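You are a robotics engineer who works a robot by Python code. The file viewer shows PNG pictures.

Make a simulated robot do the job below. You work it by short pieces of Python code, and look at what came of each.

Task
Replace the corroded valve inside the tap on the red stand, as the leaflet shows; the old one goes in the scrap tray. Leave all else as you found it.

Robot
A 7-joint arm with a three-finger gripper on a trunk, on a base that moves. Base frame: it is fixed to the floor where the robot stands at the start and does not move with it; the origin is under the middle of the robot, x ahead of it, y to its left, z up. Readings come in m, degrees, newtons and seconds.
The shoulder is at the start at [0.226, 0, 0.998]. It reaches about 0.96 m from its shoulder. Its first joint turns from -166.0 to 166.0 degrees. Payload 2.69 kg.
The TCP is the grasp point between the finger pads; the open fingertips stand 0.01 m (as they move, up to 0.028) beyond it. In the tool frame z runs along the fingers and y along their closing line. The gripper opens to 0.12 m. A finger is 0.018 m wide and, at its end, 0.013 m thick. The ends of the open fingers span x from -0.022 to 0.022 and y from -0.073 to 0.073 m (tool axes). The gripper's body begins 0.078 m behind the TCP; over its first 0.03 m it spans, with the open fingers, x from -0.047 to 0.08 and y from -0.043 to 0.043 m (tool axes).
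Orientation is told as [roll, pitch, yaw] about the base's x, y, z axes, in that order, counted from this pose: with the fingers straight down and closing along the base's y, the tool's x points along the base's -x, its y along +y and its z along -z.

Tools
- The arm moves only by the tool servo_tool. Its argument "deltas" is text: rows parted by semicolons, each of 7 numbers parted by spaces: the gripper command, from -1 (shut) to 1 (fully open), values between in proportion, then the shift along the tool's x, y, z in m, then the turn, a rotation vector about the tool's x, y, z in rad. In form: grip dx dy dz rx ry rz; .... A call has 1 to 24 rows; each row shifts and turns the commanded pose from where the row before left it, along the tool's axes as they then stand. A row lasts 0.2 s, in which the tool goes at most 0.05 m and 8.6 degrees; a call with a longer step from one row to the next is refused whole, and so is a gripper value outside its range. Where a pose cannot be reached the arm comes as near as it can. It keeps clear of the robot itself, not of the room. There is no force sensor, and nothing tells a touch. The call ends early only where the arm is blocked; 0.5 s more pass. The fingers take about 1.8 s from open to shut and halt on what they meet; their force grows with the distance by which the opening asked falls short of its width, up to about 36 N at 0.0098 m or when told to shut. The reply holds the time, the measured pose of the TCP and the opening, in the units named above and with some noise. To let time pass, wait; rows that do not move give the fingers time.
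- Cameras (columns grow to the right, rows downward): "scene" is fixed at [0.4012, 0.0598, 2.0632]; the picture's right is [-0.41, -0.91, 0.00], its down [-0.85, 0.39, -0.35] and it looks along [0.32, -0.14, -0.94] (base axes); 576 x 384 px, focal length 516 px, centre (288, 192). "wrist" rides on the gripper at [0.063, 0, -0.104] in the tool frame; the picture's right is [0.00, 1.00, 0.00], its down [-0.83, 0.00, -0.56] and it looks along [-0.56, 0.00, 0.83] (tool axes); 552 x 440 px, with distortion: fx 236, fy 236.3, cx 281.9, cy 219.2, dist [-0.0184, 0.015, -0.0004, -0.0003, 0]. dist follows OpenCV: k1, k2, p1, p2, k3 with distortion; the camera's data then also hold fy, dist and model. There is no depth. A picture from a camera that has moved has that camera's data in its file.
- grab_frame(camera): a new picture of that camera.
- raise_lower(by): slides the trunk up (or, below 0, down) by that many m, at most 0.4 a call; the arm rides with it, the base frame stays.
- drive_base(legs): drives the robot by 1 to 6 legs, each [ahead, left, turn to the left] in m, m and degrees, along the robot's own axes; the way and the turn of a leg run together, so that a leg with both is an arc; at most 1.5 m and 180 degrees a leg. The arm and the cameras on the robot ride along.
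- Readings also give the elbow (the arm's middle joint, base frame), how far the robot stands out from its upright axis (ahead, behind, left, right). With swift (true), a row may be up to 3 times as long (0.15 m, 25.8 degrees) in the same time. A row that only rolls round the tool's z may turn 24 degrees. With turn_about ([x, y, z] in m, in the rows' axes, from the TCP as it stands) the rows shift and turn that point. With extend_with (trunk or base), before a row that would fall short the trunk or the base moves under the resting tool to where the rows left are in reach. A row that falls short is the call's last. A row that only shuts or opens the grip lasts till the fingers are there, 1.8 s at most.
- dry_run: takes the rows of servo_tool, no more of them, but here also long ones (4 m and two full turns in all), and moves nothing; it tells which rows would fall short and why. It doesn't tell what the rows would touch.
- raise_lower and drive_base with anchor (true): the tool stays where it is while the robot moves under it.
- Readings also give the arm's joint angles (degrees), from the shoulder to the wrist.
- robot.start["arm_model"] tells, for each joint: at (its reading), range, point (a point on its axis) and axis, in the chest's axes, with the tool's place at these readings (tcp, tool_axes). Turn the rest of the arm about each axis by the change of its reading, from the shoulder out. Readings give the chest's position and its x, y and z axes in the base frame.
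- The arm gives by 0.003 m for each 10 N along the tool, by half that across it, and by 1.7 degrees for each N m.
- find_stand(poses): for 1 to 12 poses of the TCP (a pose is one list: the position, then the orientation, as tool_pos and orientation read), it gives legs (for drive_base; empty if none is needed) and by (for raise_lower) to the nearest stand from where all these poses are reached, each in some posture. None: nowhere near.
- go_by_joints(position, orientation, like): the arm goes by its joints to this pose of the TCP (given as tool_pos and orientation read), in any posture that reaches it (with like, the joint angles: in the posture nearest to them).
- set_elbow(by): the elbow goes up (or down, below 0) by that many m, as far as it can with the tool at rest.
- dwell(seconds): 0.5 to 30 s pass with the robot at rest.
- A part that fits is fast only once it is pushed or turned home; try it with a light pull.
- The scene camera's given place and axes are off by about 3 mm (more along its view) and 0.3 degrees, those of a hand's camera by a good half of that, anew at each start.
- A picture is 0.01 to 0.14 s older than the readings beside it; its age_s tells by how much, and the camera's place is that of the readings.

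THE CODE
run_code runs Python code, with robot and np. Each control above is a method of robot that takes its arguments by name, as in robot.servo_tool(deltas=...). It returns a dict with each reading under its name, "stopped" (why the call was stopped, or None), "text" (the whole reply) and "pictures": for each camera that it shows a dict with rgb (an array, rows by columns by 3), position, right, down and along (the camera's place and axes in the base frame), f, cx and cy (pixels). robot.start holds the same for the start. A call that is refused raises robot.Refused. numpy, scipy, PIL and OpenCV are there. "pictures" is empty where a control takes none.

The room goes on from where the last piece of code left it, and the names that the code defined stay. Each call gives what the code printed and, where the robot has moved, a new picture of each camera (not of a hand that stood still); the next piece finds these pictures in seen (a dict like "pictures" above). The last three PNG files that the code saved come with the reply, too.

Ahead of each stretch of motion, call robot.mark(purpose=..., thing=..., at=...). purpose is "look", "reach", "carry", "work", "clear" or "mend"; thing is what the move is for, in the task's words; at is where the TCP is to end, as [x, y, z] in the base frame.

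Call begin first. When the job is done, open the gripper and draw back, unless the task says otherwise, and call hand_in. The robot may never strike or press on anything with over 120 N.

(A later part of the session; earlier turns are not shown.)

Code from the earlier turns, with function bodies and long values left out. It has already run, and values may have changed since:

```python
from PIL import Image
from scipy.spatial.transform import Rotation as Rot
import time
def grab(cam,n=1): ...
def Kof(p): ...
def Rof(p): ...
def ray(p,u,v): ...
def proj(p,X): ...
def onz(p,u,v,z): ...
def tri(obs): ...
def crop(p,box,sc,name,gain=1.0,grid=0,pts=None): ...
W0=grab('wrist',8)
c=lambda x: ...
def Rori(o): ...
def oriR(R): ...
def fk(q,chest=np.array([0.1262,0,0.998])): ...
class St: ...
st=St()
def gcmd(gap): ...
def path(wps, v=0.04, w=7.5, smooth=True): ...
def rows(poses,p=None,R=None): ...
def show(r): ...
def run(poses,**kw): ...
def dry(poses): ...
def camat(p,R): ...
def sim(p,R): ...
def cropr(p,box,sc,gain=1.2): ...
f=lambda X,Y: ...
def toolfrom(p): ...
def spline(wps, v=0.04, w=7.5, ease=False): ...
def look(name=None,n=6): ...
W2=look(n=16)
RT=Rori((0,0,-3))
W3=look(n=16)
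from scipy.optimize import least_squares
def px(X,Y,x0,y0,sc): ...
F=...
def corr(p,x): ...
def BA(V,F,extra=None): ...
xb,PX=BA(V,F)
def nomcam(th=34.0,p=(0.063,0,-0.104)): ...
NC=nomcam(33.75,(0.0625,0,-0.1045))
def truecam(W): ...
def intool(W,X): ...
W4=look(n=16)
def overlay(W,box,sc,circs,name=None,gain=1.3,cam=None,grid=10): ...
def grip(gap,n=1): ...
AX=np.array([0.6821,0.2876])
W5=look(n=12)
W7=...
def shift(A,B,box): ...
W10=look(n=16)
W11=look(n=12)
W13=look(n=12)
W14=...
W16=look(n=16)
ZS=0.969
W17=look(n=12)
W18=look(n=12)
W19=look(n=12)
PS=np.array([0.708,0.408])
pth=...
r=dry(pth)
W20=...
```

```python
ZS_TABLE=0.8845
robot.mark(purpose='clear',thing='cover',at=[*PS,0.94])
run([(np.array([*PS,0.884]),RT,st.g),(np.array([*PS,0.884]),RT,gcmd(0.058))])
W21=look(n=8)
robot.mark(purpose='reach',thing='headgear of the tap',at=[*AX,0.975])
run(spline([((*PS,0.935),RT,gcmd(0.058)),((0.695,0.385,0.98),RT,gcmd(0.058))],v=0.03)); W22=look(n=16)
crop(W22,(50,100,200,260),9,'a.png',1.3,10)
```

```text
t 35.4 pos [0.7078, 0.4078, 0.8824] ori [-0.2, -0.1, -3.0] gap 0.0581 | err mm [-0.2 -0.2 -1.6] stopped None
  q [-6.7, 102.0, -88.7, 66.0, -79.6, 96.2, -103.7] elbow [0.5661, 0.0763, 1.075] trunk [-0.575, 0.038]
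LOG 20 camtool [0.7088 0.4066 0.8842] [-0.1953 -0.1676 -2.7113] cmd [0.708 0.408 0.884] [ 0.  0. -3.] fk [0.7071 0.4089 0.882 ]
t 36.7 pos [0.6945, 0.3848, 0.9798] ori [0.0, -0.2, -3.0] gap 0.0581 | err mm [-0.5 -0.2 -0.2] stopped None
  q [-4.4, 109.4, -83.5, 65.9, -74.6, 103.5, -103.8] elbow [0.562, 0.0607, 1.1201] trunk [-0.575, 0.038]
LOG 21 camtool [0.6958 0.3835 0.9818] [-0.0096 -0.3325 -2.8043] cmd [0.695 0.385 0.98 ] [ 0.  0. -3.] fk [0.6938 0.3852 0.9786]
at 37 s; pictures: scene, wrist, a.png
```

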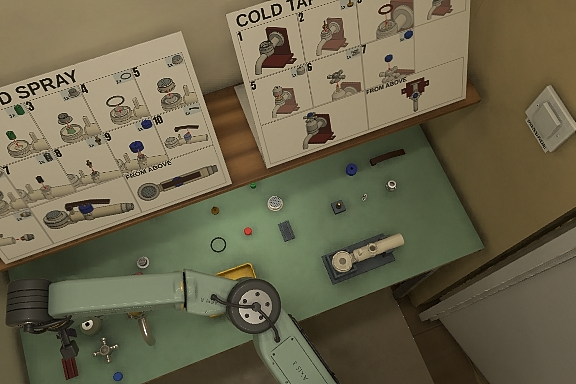

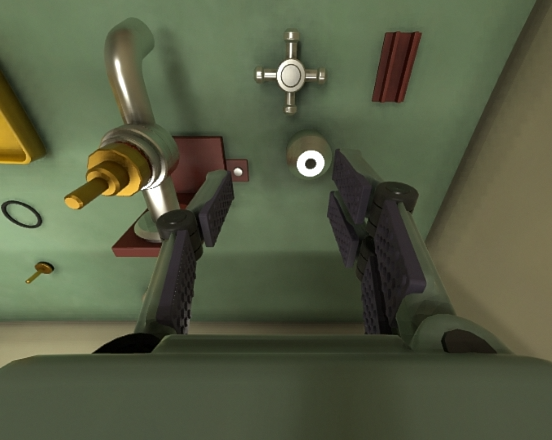

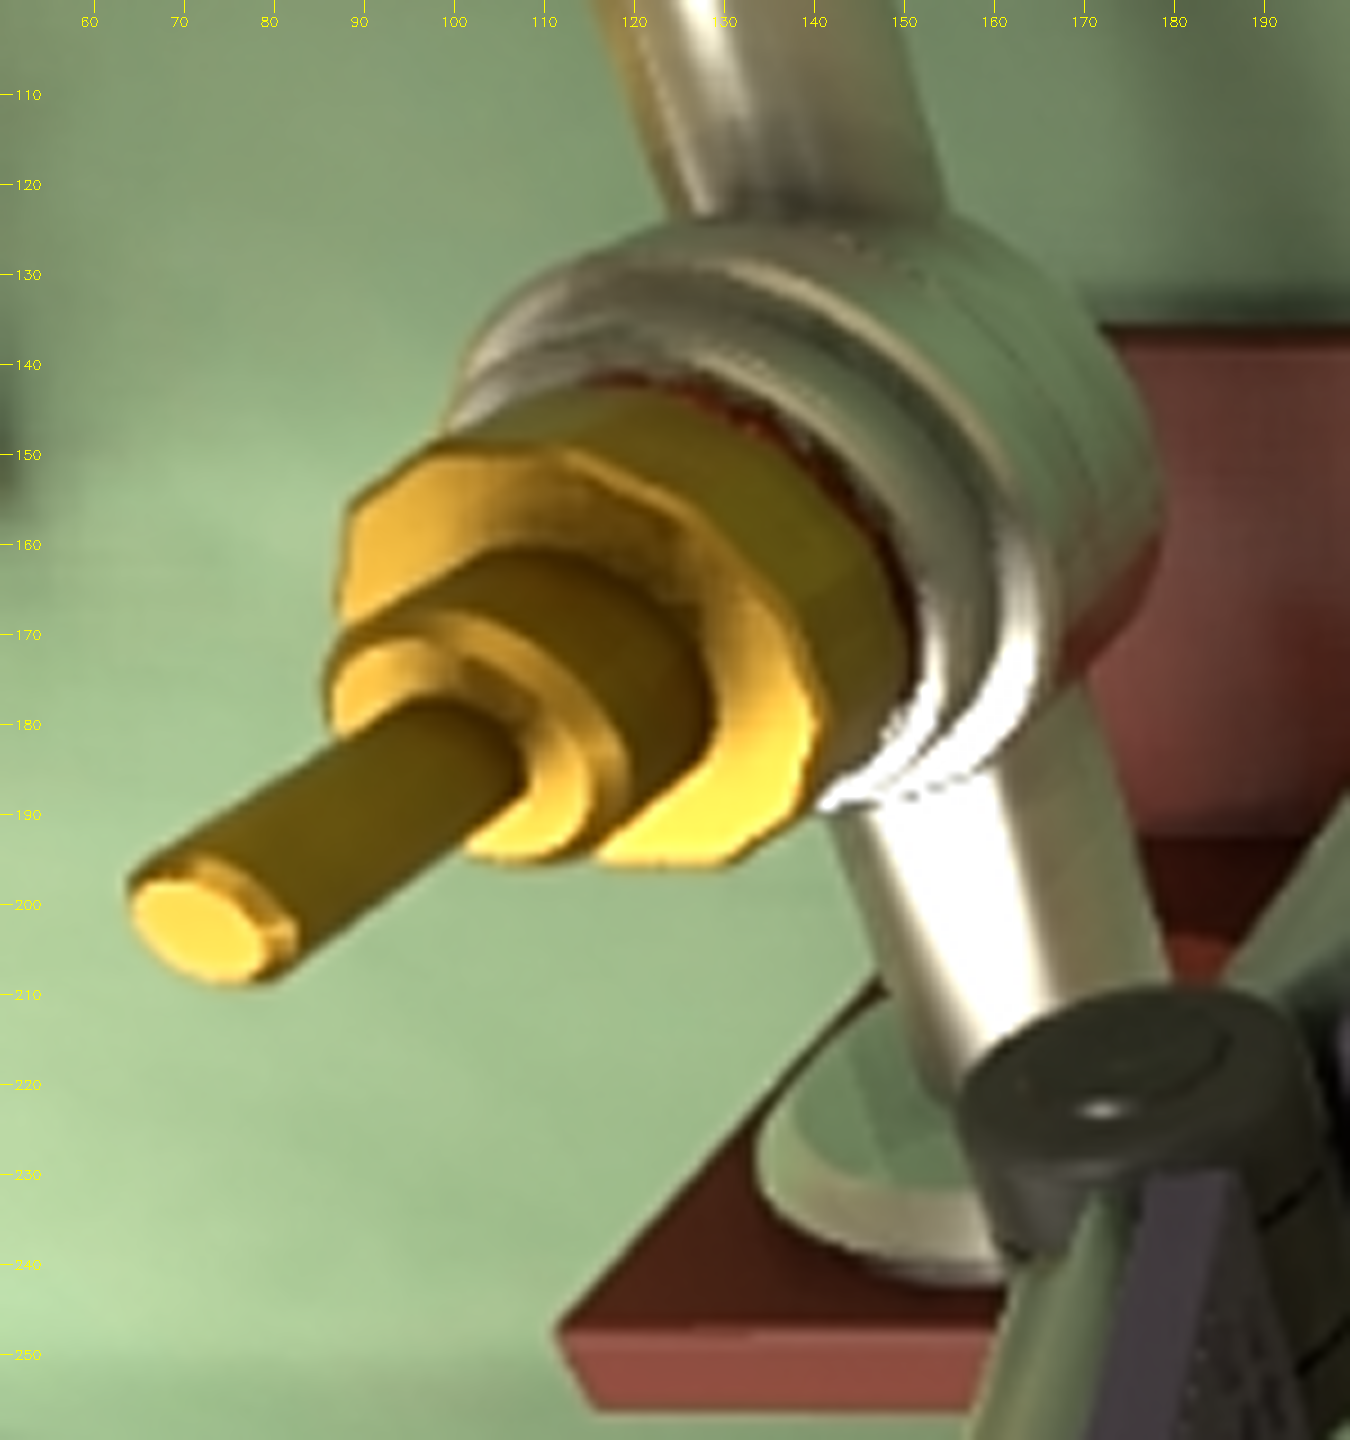

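```python
C22=truecam(W22)
X,e_=tri([(C22,*px(197,928,50,100,9)),(truecam(W16),*px(664,902,220,100,11)),(truecam(W17),*px(577,850,200,110,7))]); print('spindle top',X,e_)
ax,ay=X[:2]; zt=X[2]
def onaxis(C,u,v,ax,ay):
    o,r=ray(C,u,v); t=((ax-o[0])*r[0]+(ay-o[1])*r[1])/(r[0]**2+r[1]**2); return o+t*r
def fitcirc(C,pts,ax,ay,z0=0.95):
    def res(x):
        return [np.hypot(*(onz(C,u,v,x[0])[:2]-[ax,ay]))-x[1] for u,v in pts]
    s_=least_squares(res,[z0,0.01],x_scale=1e-3); return s_.x,np.abs(s_.fun).max()
q=lambda L:[px(a,b,50,100,9) for a,b in L]
print('neck top',fitcirc(C22,q([(332,690),(385,640),(470,660),(560,735),(592,800),(560,850),(490,858)]),ax,ay))
print('flange top',fitcirc(C22,q([(337,590),(348,515),(440,447),(570,450),(690,505),(785,605),(820,720),(805,810),(725,865),(620,862)]),ax,ay))
print('neck bottom',fitcirc(C22,q([(470,560),(540,545),(620,570),(690,640),(715,710),(700,755)]),ax,ay))
print('flange bottom',fitcirc(C22,q([(545,392),(660,388),(780,450),(875,545),(910,650),(890,735)]),ax,ay))
print('body top',fitcirc(C22,q([(480,410),(560,360),(690,348),(820,410),(915,520),(950,640),(920,745),(830,808)]),ax,ay))
print('shoulder',fitcirc(C22,q([(470,360),(560,285),(730,258),(880,330),(1000,470),(1040,620),(1010,740),(920,800)]),ax,ay))
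for z in (0.951,):
    P_=np.array([onz(C22,u,v,z) for u,v in q([(337,590),(348,515),(440,447),(570,450),(690,505),(785,605),(820,720),(805,810),(725,865),(620,862)])])
    print(np.degrees(np.arctan2(P_[:,1]-ay,P_[:,0]-ax)),np.hypot(P_[:,1]-ay,P_[:,0]-ax))
```

```text
spindle top [0.6807 0.2876 0.9902] [0.0014, 0.0004, 0.001]
neck top (array([0.9711, 0.0071]), np.float64(0.0013197602460669738))
flange top (array([0.9579, 0.0146]), np.float64(0.0012108804994342814))
neck bottom (array([0.9584, 0.0081]), np.float64(0.000927276833384132))
flange bottom (array([0.9467, 0.0148]), np.float64(0.0011370540125627809))
body top (array([0.9439, 0.0166]), np.float64(0.00177223784624813))
shoulder (array([0.9368, 0.0203]), np.float64(0.001620836906505406))
[ -97.0951 -114.8468 -145.9192  177.5422  136.5476   90.3042   48.7404
   20.8476   -5.2827  -26.5577] [0.0192 0.0174 0.0137 0.0109 0.0096 0.0101 0.0124 0.0159 0.019  0.0205]
at 37 s; pictures: none, as the robot has not moved
```

```python
run(spline([((0.687,0.345,1.018),RT,gcmd(0.048)),((*AX,1.024),RT,gcmd(0.048))],v=0.03)+[(np.array([*AX,1.012]),RT,gcmd(0.048)),(np.array([*AX,1.0]),RT,gcmd(0.048))]); W23=look(n=16)
crop(W23,(230,115,335,225),13,'a.png',1.2,10)
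```

```text
t 38.3 pos [0.6821, 0.2887, 0.9986] ori [-0.1, -0.1, -3.0] gap 0.0483 | err mm [ 0.   1.1 -1.4] stopped None
  q [12.2, 110.6, -77.3, 82.5, -70.7, 104.5, -101.9] elbow [0.5611, -0.038, 1.1304] trunk [-0.575, 0.038]
LOG 22 camtool [0.6823 0.2875 0.9995] [-0.0862 -0.1984 -2.7069] cmd [0.6821 0.2876 1.    ] [ 0.  0. -3.] fk [0.6816 0.2893 0.9976]
at 38 s; pictures: scene, wrist, a.png
```

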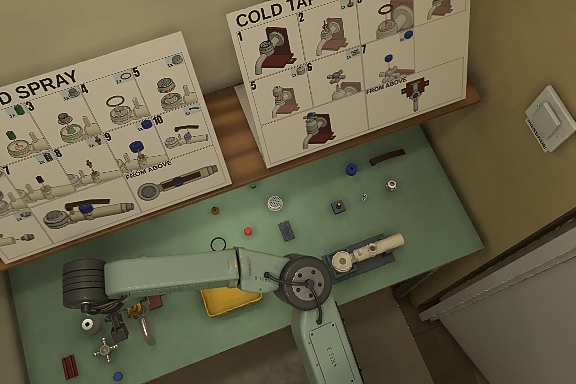

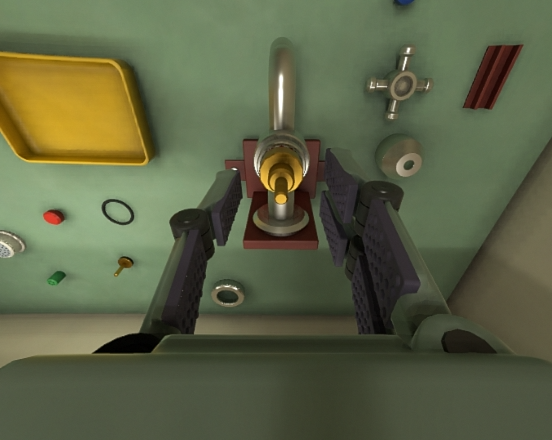

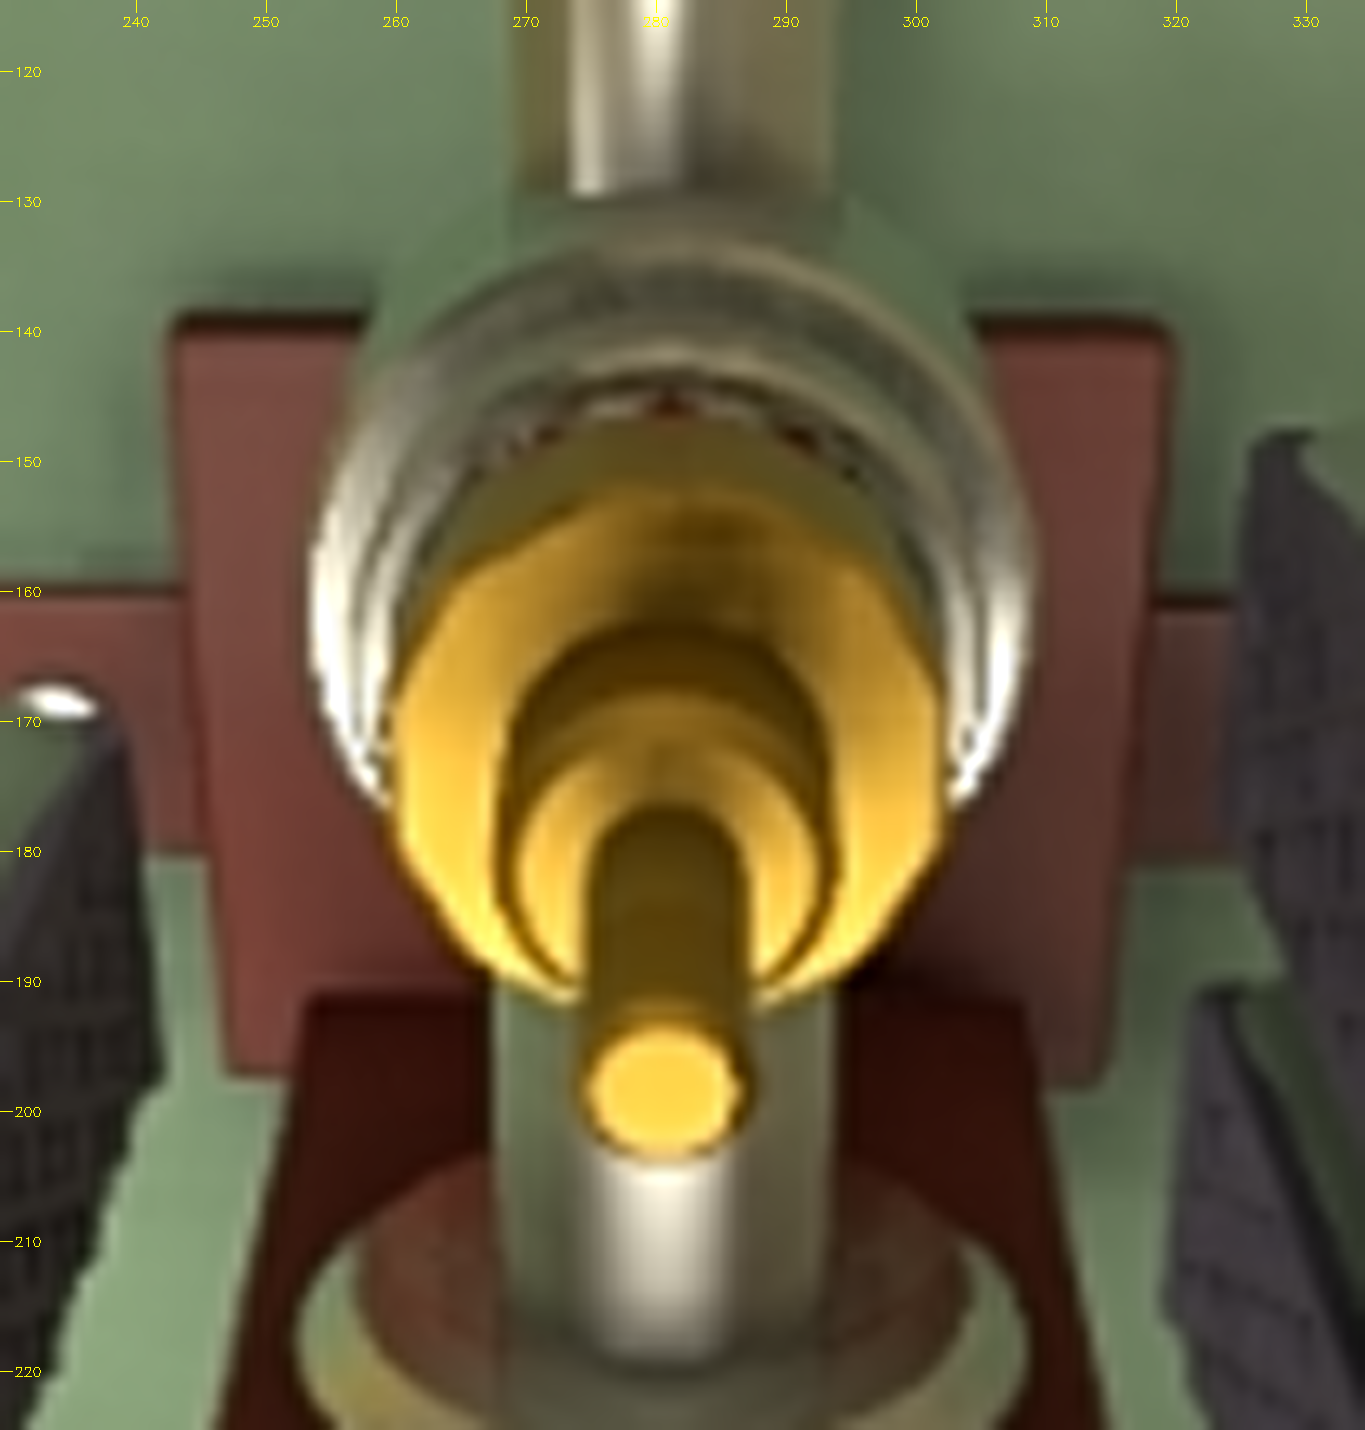

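```python
from scipy.spatial import ConvexHull
from scipy.ndimage import map_coordinates, gaussian_filter
from matplotlib.path import Path as MPath
```

```text
Traceback (most recent call last):
  File "code33", line 4, in <module>
    from matplotlib.path import Path as MPath
ModuleNotFoundError: No module named 'matplotlib'
at 38 s; pictures: none, as the robot has not moved
```

```python
from scipy.spatial import ConvexHull
from scipy.ndimage import map_coordinates, gaussian_filter
# model params: cx,cy,yaw,z0, a0,a1,b,h1, t0,t1,tb,h2, u0,u1,ub,h3, rest: rx0,rx1,ry0,ry1,rh
M0=np.array([0.681,0.2877,np.radians(-3.1),0.851, 0.004,0.072,0.040,0.007, 0.0265,0.0495,0.0635,0.002, 0.061,0.070,0.0325,0.098, -0.076,-0.028,0.176,0.202,0.0015])
def boxes(m):
    cx,cy,yw,z0,a0,a1,b,h1,t0,t1,tb,h2,u0,u1,ub,h3,r0,r1,s0,s1,rh=m
    Rz=Rot.from_euler('z',yw).as_matrix(); out=[]
    for xs,ys,zs_ in [((a0,a1),(-b,b),(0,h1)),((t0,t1),(-tb,tb),(0,h2)),((u0,u1),(-ub,ub),(h1,h3)),((r0,r1),(s0,s1),(0,rh))]:
        out.append(np.array([[x,y,z] for x in xs for y in ys for z in zs_])@Rz.T+[cx,cy,z0])
    return np.array(out)
def fproj(C,X):
    R=np.array([C['right'],C['down'],C['along']]).T
    c_=(X-C['position'])@R; x=c_[...,0]/c_[...,2]; y=c_[...,1]/c_[...,2]; r2=x*x+y*y
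    k1,k2,p1,p2,_=W0['dist']; f_=1+k1*r2+k2*r2*r2
    return np.stack([236.0*(x*f_+2*p1*x*y+p2*(r2+2*x*x))+281.9,236.3*(y*f_+p1*(r2+2*y*y)+2*p2*x*y)+219.2],-1)
def edges(W,C,m,rng=3.0):
    if 'chan' not in W:
        a=W['rgb'].astype(float); W['chan']=(a[...,0]-a[...,1])/(a[...,0]+a[...,1]+20); W['G']=a[...,1]
    B=boxes(m); U=fproj(C,B); H=[ConvexHull(u) for u in U]; obs=[]
    for k in range(len(B)):
        if ((B[k]-C['position'])@C['along']).min()<0.03: continue
        vs=H[k].vertices; cen=U[k].mean(0)
        for i,j in zip(vs,np.roll(vs,-1)):
            L=np.linalg.norm(U[k][i]-U[k][j])
            if L<7: continue
            for t in np.linspace(2.5/L,1-2.5/L,min(12,int(L/2.5))):
                p=fproj(C,B[k][i]*(1-t)+B[k][j]*t)
                if not(6<p[0]<545 and 6<p[1]<328): continue
                d=(U[k][j]-U[k][i])/L; n=np.array([d[1],-d[0]]); n*=np.sign(n@(p-cen))
                if any((H[l].equations@np.r_[p,1]).max()<2.5 for l in range(len(B)) if l!=k): continue
                ss=np.arange(-rng-1.5,rng+1.51,0.25); pts=p+ss[:,None]*n
                ch=map_coordinates(W['chan'],pts[:,::-1].T,order=1); G=map_coordinates(W['G'],pts[:,::-1].T,order=1)
                if ch[:3].mean()<0.12 or ch[-3:].mean()>-0.04 or G[-3:].mean()<50: continue
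                g=np.gradient(gaussian_filter(G,1.5)); a_=np.argmax(g[4:-4])+4
                if g[a_]<3: continue
                off=0.5*(g[a_-1]-g[a_+1])/(g[a_-1]-2*g[a_]+g[a_+1]+1e-9); s_=ss[a_]+0.25*np.clip(off,-1,1)
                obs.append((k,i,j,t,*(p+s_*n),*n))
    return np.array(obs)
def eres(C,B,ob):
    k,i,j=ob[:,:3].astype(int).T; t=ob[:,3:4]
    return ((fproj(C,B[k,i]*(1-t)+B[k,j]*t)-ob[:,4:6])*ob[:,6:8]).sum(1)
IM=[W0,W2,W3,W4,W5,W7,W10,W11,W13,W14,W16,W17,W19,W20,W22,W23]
def fitall(IM,m,mount,dx=None,its=(3,2,1.5)):
    n=len(IM); x=np.r_[m,mount,np.zeros(6*n) if dx is None else dx]; nm=len(m)
    cam=lambda x,i: corr(corr(IM[i],x[nm:nm+6]),x[nm+6+6*i:nm+12+6*i])
    for rng in its:
        OB=[edges(IM[i],cam(x,i),x[:nm],rng) for i in range(n)]
        def res(x):
            B=boxes(x[:nm]); r=[eres(cam(x,i),B,OB[i])/0.4 for i in range(n) if len(OB[i])]
            r.append((x[:nm]-M0)/np.r_[0.003,0.01,0.02,0.005,np.full(nm-4,0.003)]); r.append(x[nm:nm+6]/np.r_[[0.0015]*3,[0.004]*3])
            r.append((x[nm+6:].reshape(-1,6)/np.r_[[0.0006]*3,[0.0008]*3]).ravel())
            return np.concatenate(r)
        sol=least_squares(res,x,x_scale=1e-3,loss='soft_l1',max_nfev=12); x=sol.x
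        print(rng,[len(o) for o in OB],np.sqrt(np.mean(sol.fun**2)))
    return x[:nm],x[nm:nm+6],x[nm+6:],[cam(x,i) for i in range(n)]
t0=time.time()
Mf,mount,dxs,CAMS=fitall(IM,M0,xb[:6]); print(time.time()-t0)
print(Mf,np.degrees(Mf[2])); print(mount[:3]*1000,np.degrees(mount[3:])); print((dxs.reshape(-1,6)*np.r_[[1000]*3,[57.3]*3]).round(2))
for W,C in zip(IM,CAMS): W['C']=C
```

```text
3 [56, 85, 75, 74, 65, 21, 107, 87, 91, 36, 105, 63, 68, 39, 38, 98] 0.828478345746092
2 [54, 88, 83, 79, 79, 43, 110, 101, 95, 61, 109, 70, 69, 71, 83, 100] 0.6867383422705431
1.5 [55, 87, 85, 79, 79, 43, 110, 100, 95, 63, 111, 72, 70, 69, 83, 101] 0.668515340144415
18.173924446105957
[ 0.6823  0.287  -0.0555  0.8519  0.0038  0.0705  0.0401  0.0063  0.0264
  0.0506  0.0621  0.0018  0.0614  0.0701  0.0317  0.0972 -0.0755 -0.0273
  0.1761  0.2038  0.002 ] -3.1780785544481094
[-0.3018 -0.6623  0.6396] [-0.097   0.094   0.0162]
[[ 1.12  0.39  0.3  -0.01  0.03  0.  ]
 [-0.09  0.49  0.43 -0.03 -0.   -0.01]
 [-0.45  0.6   0.12 -0.02 -0.01 -0.02]
 [-0.27  0.17  0.05 -0.01 -0.02 -0.03]
 [-0.43 -0.05  0.45 -0.   -0.01  0.04]
 [ 0.1  -1.03 -0.15 -0.   -0.   -0.05]
 [-0.44 -0.36 -0.72  0.02  0.02  0.1 ]
 [ 0.   -0.09  0.06 -0.01  0.01 -0.  ]
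 [-0.08 -0.44  0.43  0.02  0.01  0.02]
 [ 0.48 -0.31 -0.04  0.03  0.01  0.08]
 [-0.18  0.27 -1.1  -0.    0.   -0.01]
 [ 0.17  0.89 -0.66  0.   -0.01 -0.05]
 [-0.03  0.26  0.54 -0.01 -0.02  0.02]
 [ 0.12 -0.12  0.07 -0.01  0.    0.01]
 [-0.   -1.46 -0.14  0.02  0.   -0.07]
 [ 0.43 -0.1  -0.18  0.01 -0.01  0.01]]
at 38 s; pictures: none, as the robot has not moved
```

```python
X,e_=tri([(W22['C'],*px(197,928,50,100,9)),(W16['C'],*px(664,902,220,100,11)),(W17['C'],*px(577,850,200,110,7)),(W23['C'],*px(663,1093,230,115,13))]); print('spindle top',X,e_)
print('cap',tri([(W2['C'],*F['cap']['W2']),(W3['C'],*F['cap']['W3']),(W4['C'],283.0,180.7),(W5['C'],*px(564,812,220,100,9))]))
q2=lambda L:[px(a,b,230,115,13) for a,b in L]
def fitc(sets,z0=0.95,ax=None):
    def res(x):
        c_=x[2:] if ax is None else ax
        return [np.hypot(*(onz(C,u,v,x[0])[:2]-c_))-x[1] for C,pts in sets for u,v in pts]
    s_=least_squares(res,[z0,0.01]+([0.682,0.287] if ax is None else []),x_scale=1e-3); return s_.x,round(np.abs(s_.fun).max(),4)
SETS={
'neck top':[(W22['C'],q([(332,690),(385,640),(470,660),(560,735),(592,800),(560,850),(490,858)])),(W23['C'],q2([(517,870),(545,790),(660,738),(780,785),(817,870),(790,950),(545,950)]))],
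'flange top':[(W22['C'],q([(337,590),(348,515),(440,447),(570,450),(690,505),(785,605),(820,720),(805,810),(725,865),(620,862)])),(W23['C'],q2([(390,710),(395,830),(465,950),(580,1008),(760,1008),(870,950),(942,830),(948,710),(880,570),(745,490),(595,487),(465,565)]))],
'flange bot':[(W22['C'],q([(545,392),(660,388),(780,450),(875,545),(910,650),(890,735)])),(W23['C'],q2([(595,418),(745,418),(865,490),(470,490)]))],
'body top':[(W22['C'],q([(480,410),(560,360),(690,348),(820,410),(915,520),(950,640),(920,745),(830,808)])),(W23['C'],q2([(365,660),(395,520),(500,400),(670,343),(840,400),(945,520),(975,660)]))],
'shoulder':[(W22['C'],q([(470,360),(560,285),(730,258),(880,330),(1000,470),(1040,620),(1010,740),(920,800)])),(W23['C'],q2([(308,600),(345,440),(470,300),(670,238),(870,305),(1000,445),(1035,600)]))]}
for k in SETS: print(k,fitc(SETS[k]),fitc(SETS[k],ax=X[:2]))
def intoolC(C,X): return NC['position']+((np.array(X)-C['position'])@Rof(C))@Rof(NC).T
for nm,W in [('W5',W5),('W11',W11),('W13',W13),('W17',W17),('W19',W19),('W23',W23),('W4',W4),('W16',W16)]:
    print(nm,W['cp'],intoolC(W['C'],[X[0],X[1],W['cp'][2]-0.02]))
```

```text
spindle top [0.6807 0.2871 0.99  ] [0.0002, 0.0, 0.0001, 0.0001]
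cap (array([0.6814, 0.2872, 1.005 ]), [0.0003, 0.0004, 0.0003, 0.0007])
neck top (array([0.9693, 0.0071, 0.6807, 0.2871]), np.float64(0.0004)) (array([0.9692, 0.0071]), np.float64(0.0003))
flange top (array([0.9563, 0.0146, 0.6806, 0.2872]), np.float64(0.0004)) (array([0.9561, 0.0147]), np.float64(0.0004))
flange bot (array([0.9448, 0.0148, 0.6807, 0.2871]), np.float64(0.0002)) (array([0.9447, 0.0148]), np.float64(0.0002))
body top (array([0.942 , 0.0167, 0.6807, 0.2872]), np.float64(0.0007)) (array([0.9418, 0.0168]), np.float64(0.0008))
shoulder (array([0.9353, 0.0205, 0.6806, 0.2873]), np.float64(0.0007)) (array([0.935 , 0.0205]), np.float64(0.0007))
W5 [0.6821 0.2876 1.0255] [ 0.0011 -0.0007  0.0191]
W11 [0.6821 0.2876 1.002 ] [ 0.0007 -0.0003  0.0181]
W13 [0.6821 0.2876 1.028 ] [ 0.0004 -0.0002  0.0198]
W17 [0.6821 0.2876 0.969 ] [0.0013 0.0002 0.0192]
W19 [0.6821 0.2876 1.036 ] [ 0.0005 -0.0001  0.0187]
W23 [0.6821 0.2876 1.    ] [ 0.0008 -0.0008  0.0182]
W4 [0.6821 0.2868 1.038 ] [0.0006 0.0008 0.0198]
W16 [0.6821 0.2876 1.022 ] [-0.     -0.0012  0.0195]
at 38 s; pictures: none, as the robot has not moved
```

```python
TAP=np.array([0.6807,0.2871]); AXG=np.array([0.6816,0.2874]); ZG=0.975
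pth=path([((*AXG,ZG),RT,gcmd(0.048))],v=0.01)
run(pth+[(pth[-1][0],RT,gcmd(0.018))]); W24=look(n=12)
crop(W24,(210,120,360,280),8,'a.png',1.3,10)
robot.mark(purpose='work',thing='headgear of the tap',at=[*AXG,ZG+0.005])
run(path([((*AXG,ZG+0.005),RT,st.g)],v=0.0025)); W25=look(n=12)
crop(W25,(210,120,360,280),8,'b.png',1.3,10)
print('gear',shift(W24,W25,(262,170,302,230)),'rest',shift(W24,W25,(475,45,545,115)))
```

```text
t 40.2 pos [0.682, 0.2877, 0.974] ori [-0.1, -0.3, -2.9] gap 0.0297 | err mm [ 0.4  0.3 -1. ] stopped None
  q [13.1, 108.7, -78.4, 85.2, -72.0, 102.5, -101.1] elbow [0.5643, -0.0437, 1.1215] trunk [-0.575, 0.038]
LOG 23 camtool [0.6822 0.2867 0.9749] [-0.1479 -0.2744 -2.6104] cmd [0.6816 0.2874 0.975 ] [ 0.  0. -3.] fk [0.6812 0.2885 0.973 ]
t 40.9 pos [0.6821, 0.2878, 0.974] ori [-0.2, 0.0, -2.8] gap 0.0297 | err mm [ 0.5  0.4 -6. ] stopped None
  q [13.1, 108.8, -78.4, 85.1, -71.9, 102.6, -101.1] elbow [0.5643, -0.0437, 1.1215] trunk [-0.575, 0.038]
LOG 24 camtool [0.6828 0.2876 0.975 ] [-0.1065 -0.0765 -2.6337] cmd [0.6816 0.2874 0.98  ] [ 0.  0. -3.] fk [0.6817 0.2871 0.9746]
gear (array([ 0.0222, -0.0453], dtype=float32), 0.999) rest (array([-0.0696,  0.2051], dtype=float32), 0.999)
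at 41 s; pictures: scene, wrist, a.png, b.png
```

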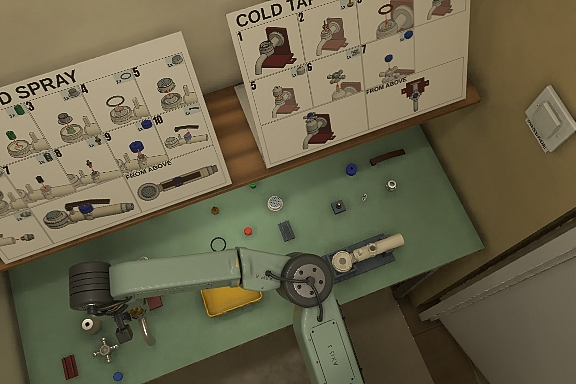

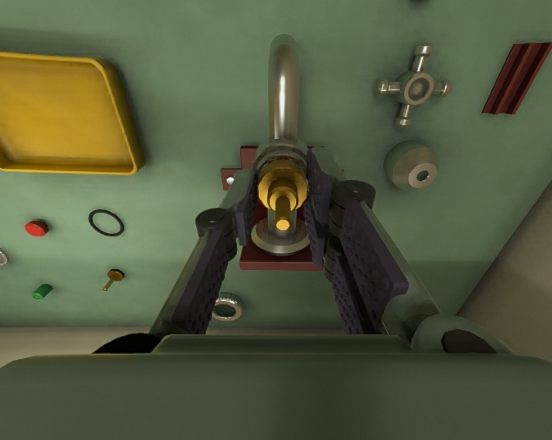

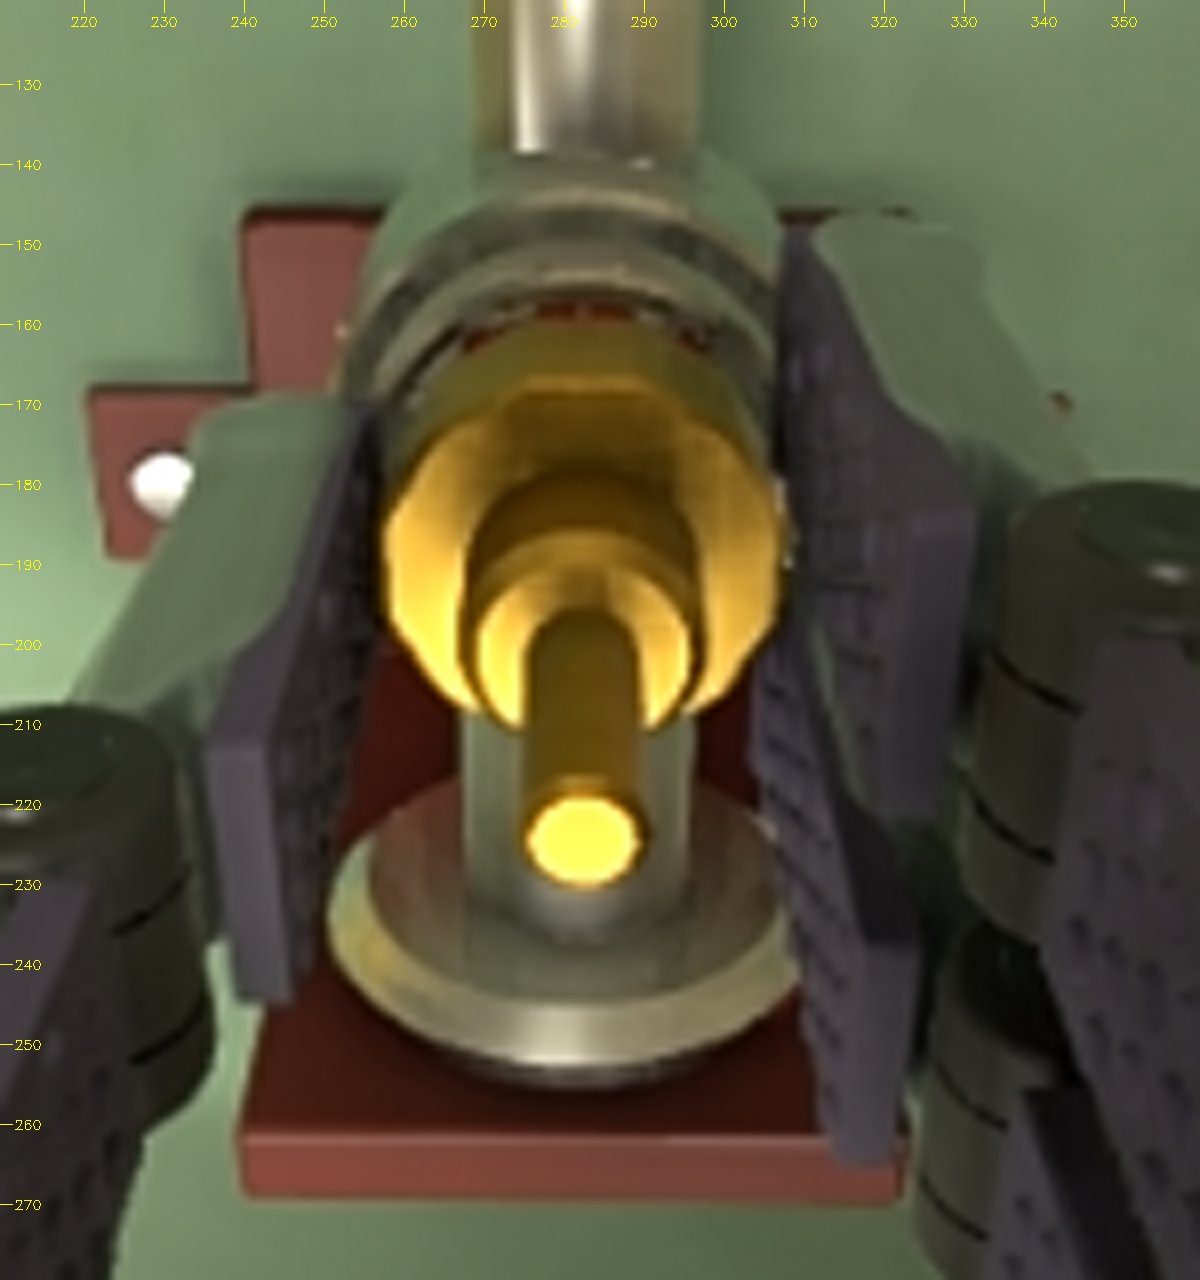

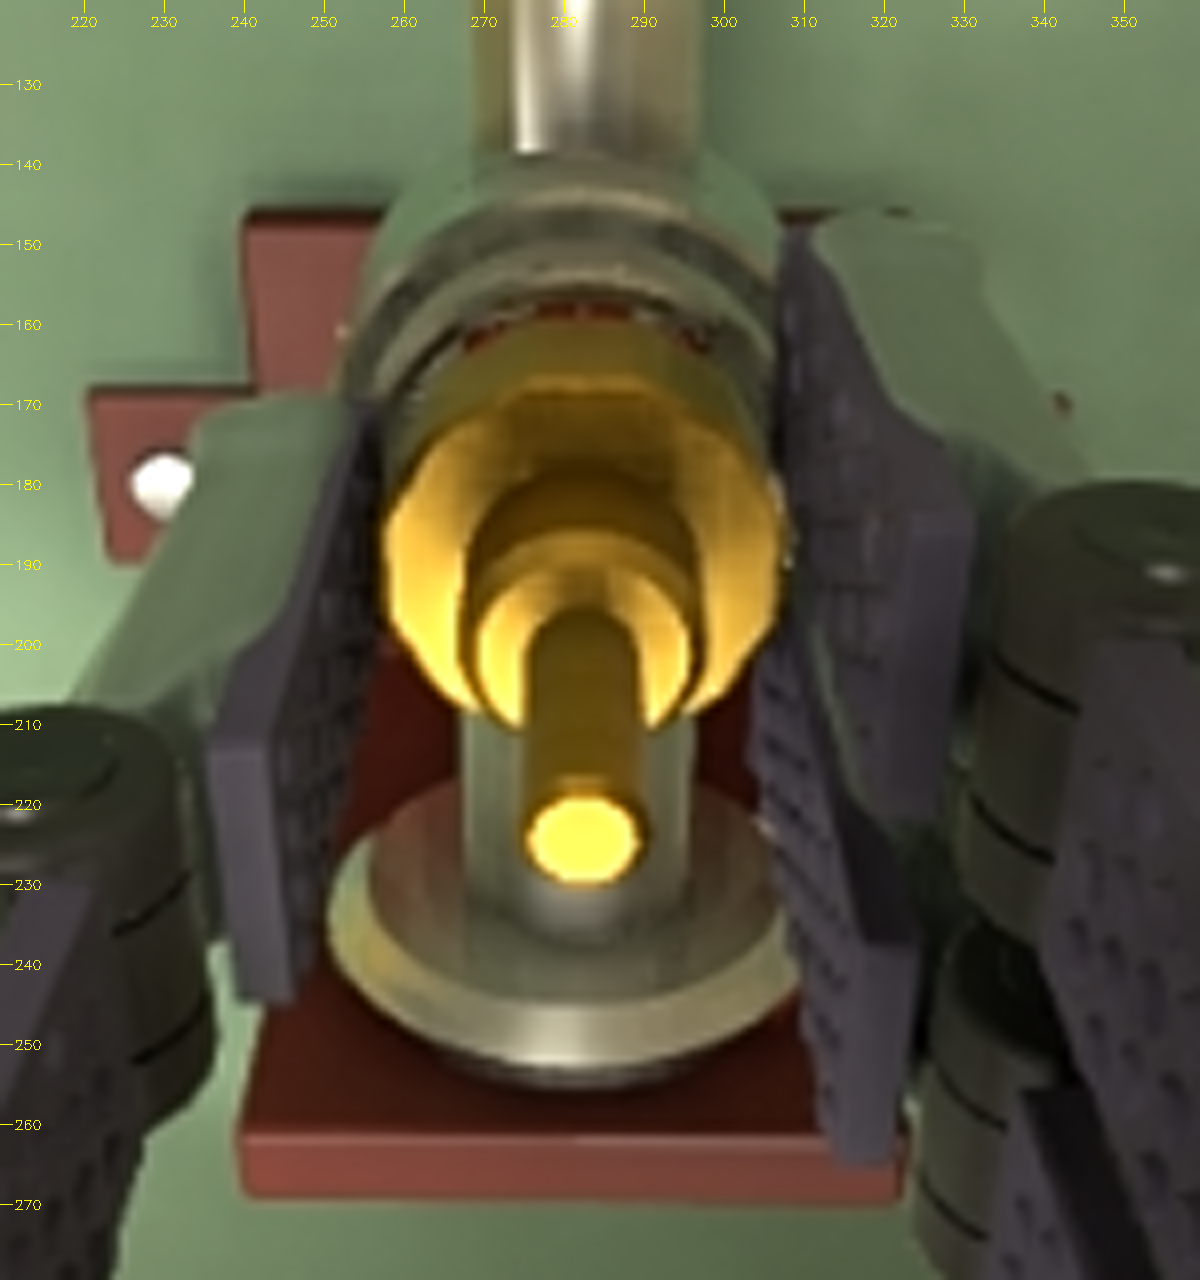

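```python
def Ry(yaw): return Rori((0,0,yaw))
def turn(y0,y1,z0,z1,step=15,xy=None,g=None):
    n=int(np.ceil(abs(y1-y0)/step-1e-6)); xy=st.p[:2].copy() if xy is None else xy; g=st.g if g is None else g
    return [(np.array([*xy,z0+(z1-z0)*k/n]),Ry(y0+(y1-y0)*k/n),g) for k in range(1,n+1)]
pth=[(np.array([*AXG,ZG+0.001]),RT,st.g)]+turn(-3,57,ZG+0.001,ZG+0.001,step=8.5)
r=dry(pth)
if 'every row' in r['text']:
    robot.mark(purpose='work',thing='headgear of the tap',at=[*AXG,ZG+0.001])
    run(pth); W26=look(n=12)
    crop(W26,(210,120,360,280),8,'a.png',1.3,10)
    print('gear',shift(W24,W26,(262,170,302,230)))
    print(st.last['text'])
```

```text
every row is in reach
t 43.1 pos [0.6825, 0.288, 0.974] ori [-0.2, 0.0, 57.0] gap 0.0287 | err mm [ 0.9  0.6 -2. ] stopped None
  q [12.0, 104.6, -74.1, 85.1, -76.4, 106.6, -160.0] elbow [0.5741, -0.0412, 1.1021] trunk [-0.575, 0.038]
LOG 25 camtool [0.6827 0.2871 0.9758] [-0.2457 -0.0829 57.5289] cmd [0.6816 0.2874 0.976 ] [ 0.  0. 57.] fk [0.6823 0.2875 0.9741]
gear (array([-0.089 , -0.8428], dtype=float32), 0.755)
time: 43.1
tool_pos: [0.6825, 0.288, 0.974]
orientation: [-0.2, 0.0, 57.0]
finger_gap: 0.0287
joint angles: [12.0, 104.6, -74.1, 85.1, -76.4, 106.6, -160.0]
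elbow: [0.5741, -0.0412, 1.1021]
joints allow a turn about the tool's z of: [340.0, -10.0]
trunk travel left (down, up): [-0.575, 0.038]
robot x, y, heading: [-0.0034, 0.0011, 0.1]
stands out: [0.731, 0.306, 0.336, 0.306]
chest position: [0.1267, -0.0, 0.9985]
chest axes: [[1.0, 0.0, -0.0007], [0.0, 1.0, -0.0001], [0.0007, 0.0001, 1.0]]
at 43 s; pictures: scene, wrist, a.png
```

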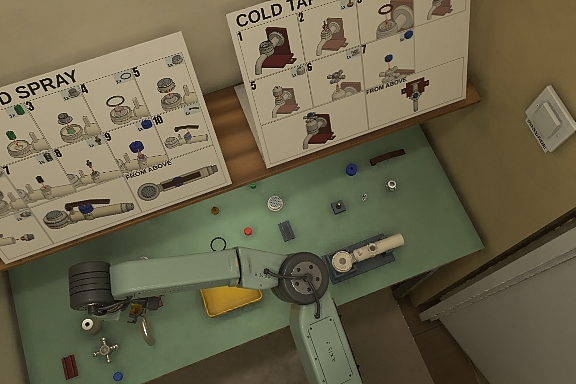

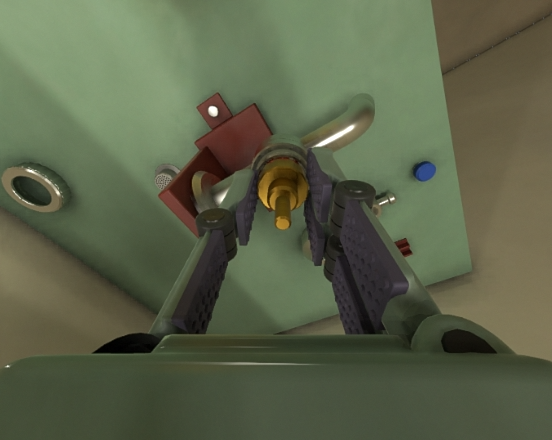

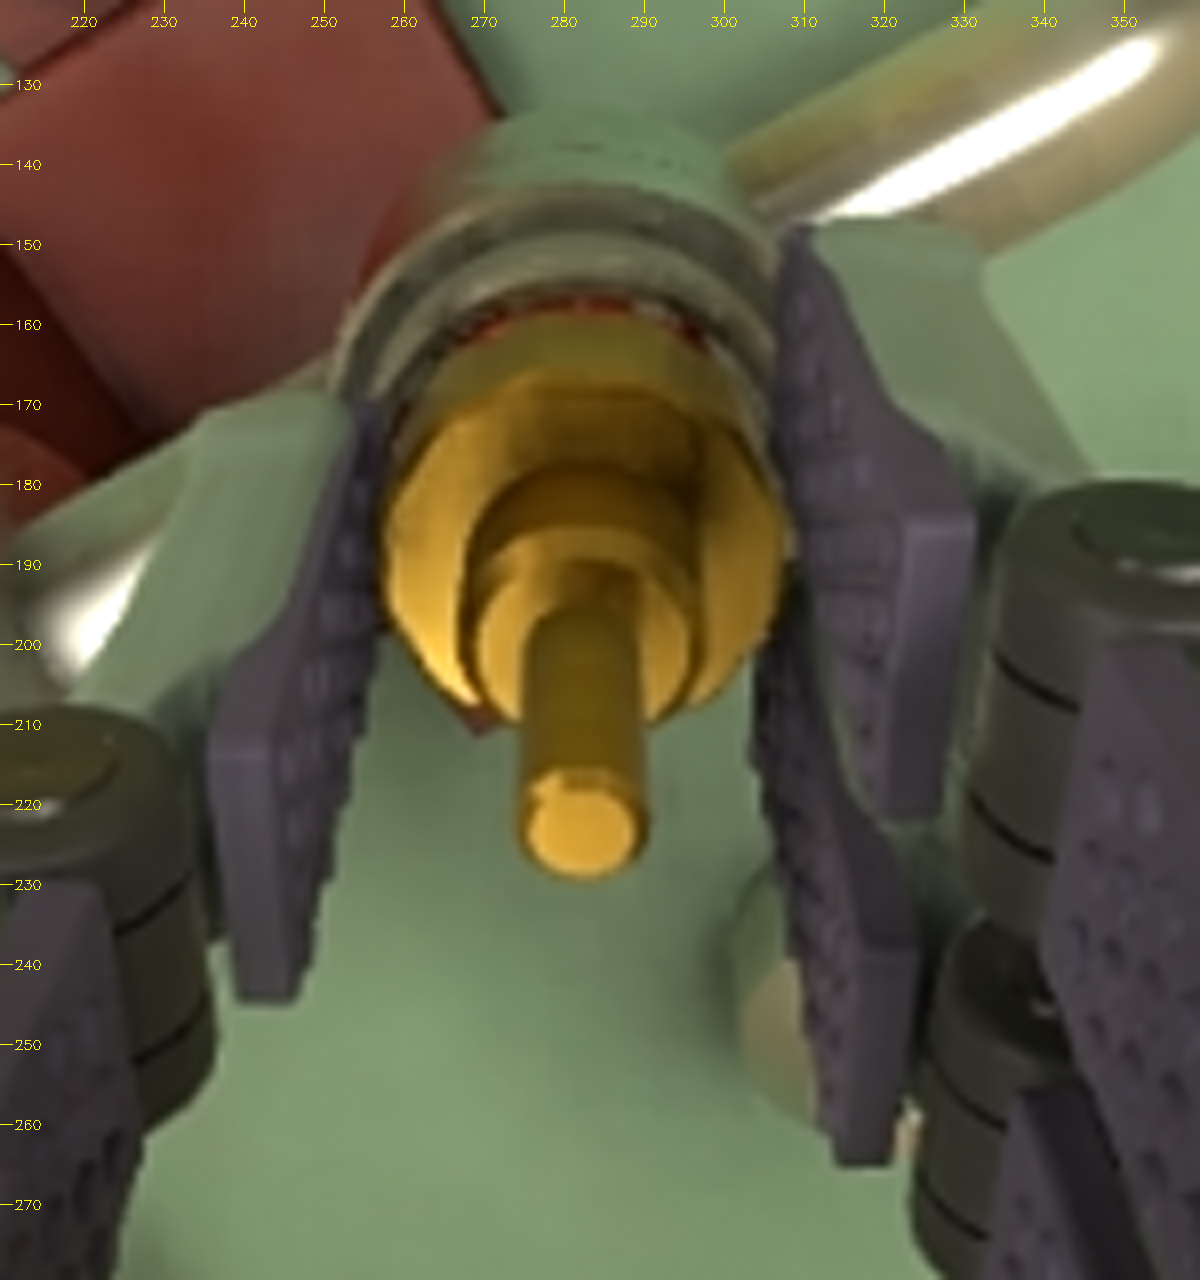

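```python
pth=turn(57,65,ZG+0.001,ZG+0.0045,step=4)
r=dry(pth)
if 'every row' in r['text']:
    run(pth); W27=look(n=12)
    crop(W27,(210,120,360,280),8,'a.png',1.3,10)
    print('gear',shift(W26,W27,(262,170,302,230)))
def fitcam(W,rngs=(3,2,1.5)):
    C0=corr(W,mount); x=np.zeros(6); B=boxes(Mf)
    for rng in rngs:
        ob=edges(W,corr(C0,x),Mf,rng)
        if len(ob)<4: break
        sol=least_squares(lambda x:np.r_[eres(corr(C0,x),B,ob)/0.4,x/np.r_[[0.0008]*3,[0.001]*3]],x,x_scale=1e-3,loss='soft_l1'); x=sol.x
    W['C']=corr(C0,x); C=W['C']; R=Rof(C)@Rof(NC).T; W['tp']=C['position']-R@NC['position']; W['tR']=R
    print('fitcam n',len(ob),'d',x[:3]*1000,'tool',W['tp'],oriR(R)); return W['C']
for W in (W24,W25,W26,W27): fitcam(W)
for W,uv in ((W24,px(584,842,210,120,8)),(W26,px(582,834,210,120,8))):
    print(onaxis(W['C'],*uv,*TAP))
```

```text
every row is in reach
t 43.7 pos [0.6825, 0.288, 0.9741] ori [-0.3, -0.2, 64.9] gap 0.0287 | err mm [ 0.9  0.6 -5.4] stopped None
  q [12.0, 104.3, -73.5, 85.3, -76.9, 107.0, -167.6] elbow [0.5704, -0.0412, 1.0958] trunk [-0.575, 0.038]
LOG 26 camtool [0.6832 0.2878 0.9754] [-0.1786 -0.1191 65.1668] cmd [0.6816 0.2874 0.9795] [ 0.  0. 65.] fk [0.6823 0.2872 0.9755]
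gear (array([-0.0235, -0.0784], dtype=float32), 0.959)
fitcam n 74 d [ 0.3255 -0.0852 -0.1931] tool [0.6814 0.287  0.9736] [-0.073  -0.301  -2.5798]
fitcam n 76 d [-0.5483 -0.365  -0.2097] tool [0.6817 0.2869 0.9736] [-0.0874 -0.1    -2.5621]
fitcam n 53 d [1.3011 0.1407 1.0791] tool [0.6817 0.2879 0.9736] [-0.1019 -0.1325 57.4798]
fitcam n 48 d [ 1.4713 -0.1974  0.534 ] tool [0.6818 0.288  0.9735] [-0.0681 -0.1715 65.2023]
[0.6807 0.2873 0.9901]
[0.6809 0.287  0.9901]
at 44 s; pictures: scene, wrist, a.png
```

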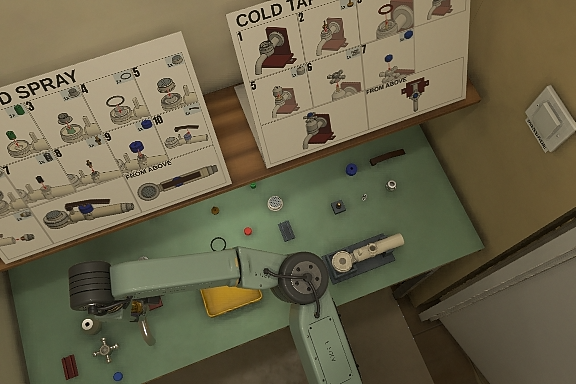

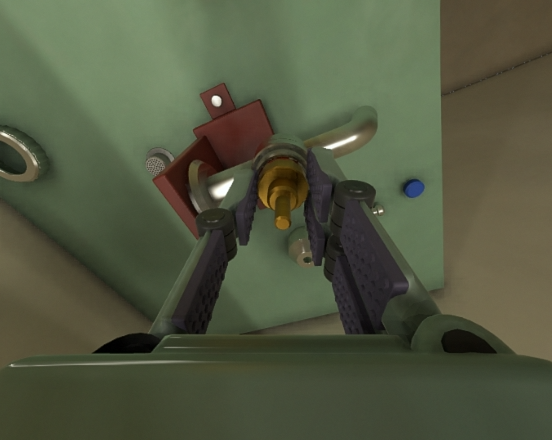

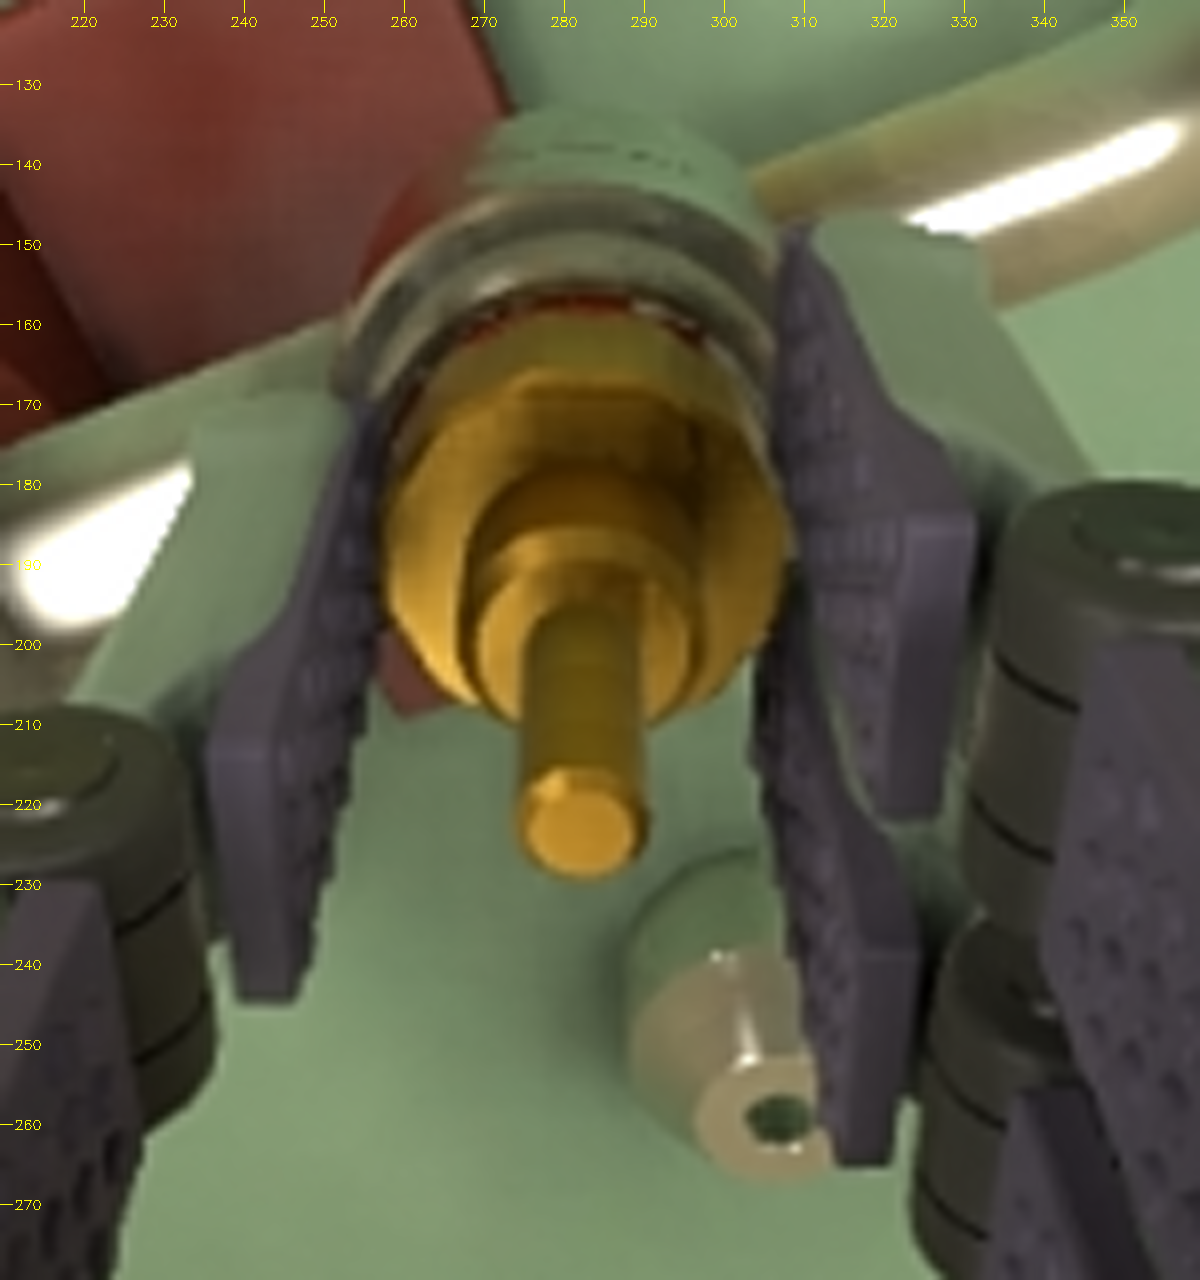

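```python
ims=[]
for W in (W24,W25,W26,W27):
    ims.append(crop(W,(262,136,304,236),12,'tmp.jpg',1.5,10))
Image.fromarray(np.hstack(ims)).save('a.png')
for W in (W24,W25,W26,W27):
    a=W['rgb'][:,280:286].mean(1); L=a.sum(1)
    out=[]
    for v0,v1,sg,ch in [(141,145,1,L),(144,148,-1,L),(147,151,1,L),(153,158,-1,L),(157,162,1,a[:,1]),(165,168,1,L),(167,171,-1,L),(176,181,-1,L),(184,188,1,L),(226,233,-1,a[:,0]-a[:,2])]:
        vv=np.arange(v0,v1,0.05); g=sg*(map_coordinates(ch,[vv+.5],order=3)-map_coordinates(ch,[vv-.5],order=3)); out.append(vv[np.argmax(g)])
    print(np.round(out,2))
```

```text
[142.95 145.25 149.55 154.85 159.35 166.55 168.45 176.5  185.9  229.95]
[143.   145.25 149.6  154.85 159.35 166.55 168.4  176.5  185.9  229.8 ]
[141.   144.7  148.6  154.25 158.45 165.   167.8  176.7  185.4  228.95]
[141.   144.7  148.55 154.25 158.15 165.7  167.75 176.55 185.4  228.9 ]
at 44 s; pictures: none, as the robot has not moved
```

```python
AXG=np.array([0.6815,0.2875])
pth=[(np.array([*AXG,ZG]),Ry(65),st.g),(np.array([*AXG,ZG]),Ry(65),gcmd(0.040))]+turn(65,-85,ZG,ZG,step=22,xy=AXG,g=gcmd(0.040))
pth+=[(np.array([*AXG,ZG]),Ry(-85),gcmd(0.040)),(np.array([*AXG,ZG]),Ry(-85),gcmd(0.018))]
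r=dry(pth)
if 'every row' in r['text']:
    run(pth); W28=look(n=12); fitcam(W28)
    crop(W28,(210,120,360,280),7,'a.png',1.3,10)
    run(turn(-85,-58,ZG+0.002,ZG+0.003,step=7)); W29=look(n=12); fitcam(W29)
    crop(W29,(210,120,360,280),7,'b.png',1.3,10)
```

```text
every row is in reach
t 47.1 pos [0.681, 0.2881, 0.9747] ori [-0.1, 0.0, -85.2] gap 0.0287 | err mm [-0.5  0.6 -0.3] stopped None
  q [13.9, 114.1, -83.9, 85.0, -66.4, 97.7, -20.9] elbow [0.5523, -0.0446, 1.1487] trunk [-0.575, 0.038]
LOG 27 camtool [0.6817 0.2869 0.9757] [ -0.0346  -0.2134 -84.8468] cmd [0.6815 0.2875 0.975 ] [  0.   0. -85.] fk [0.6813 0.2871 0.975 ]
fitcam n 35 d [-0.7193  1.0529  1.3951] tool [0.681  0.2858 0.9738] [  0.0365  -0.2413 -84.8193]
t 48.3 pos [0.6813, 0.2879, 0.9748] ori [0.1, 0.0, -58.2] gap 0.0287 | err mm [-0.2  0.4 -3.2] stopped None
  q [13.5, 111.5, -81.2, 84.9, -69.0, 100.1, -47.0] elbow [0.5578, -0.0446, 1.1353] trunk [-0.575, 0.038]
LOG 28 camtool [0.6817 0.2868 0.9759] [ -0.1147  -0.1267 -57.8426] cmd [0.6815 0.2875 0.978 ] [  0.   0. -58.] fk [0.6814 0.2876 0.975 ]
fitcam n 38 d [-0.4748  1.1156  1.0704] tool [0.6817 0.2857 0.9743] [ -0.0149  -0.1516 -57.8269]
at 48 s; pictures: scene, wrist, a.png, b.png
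```

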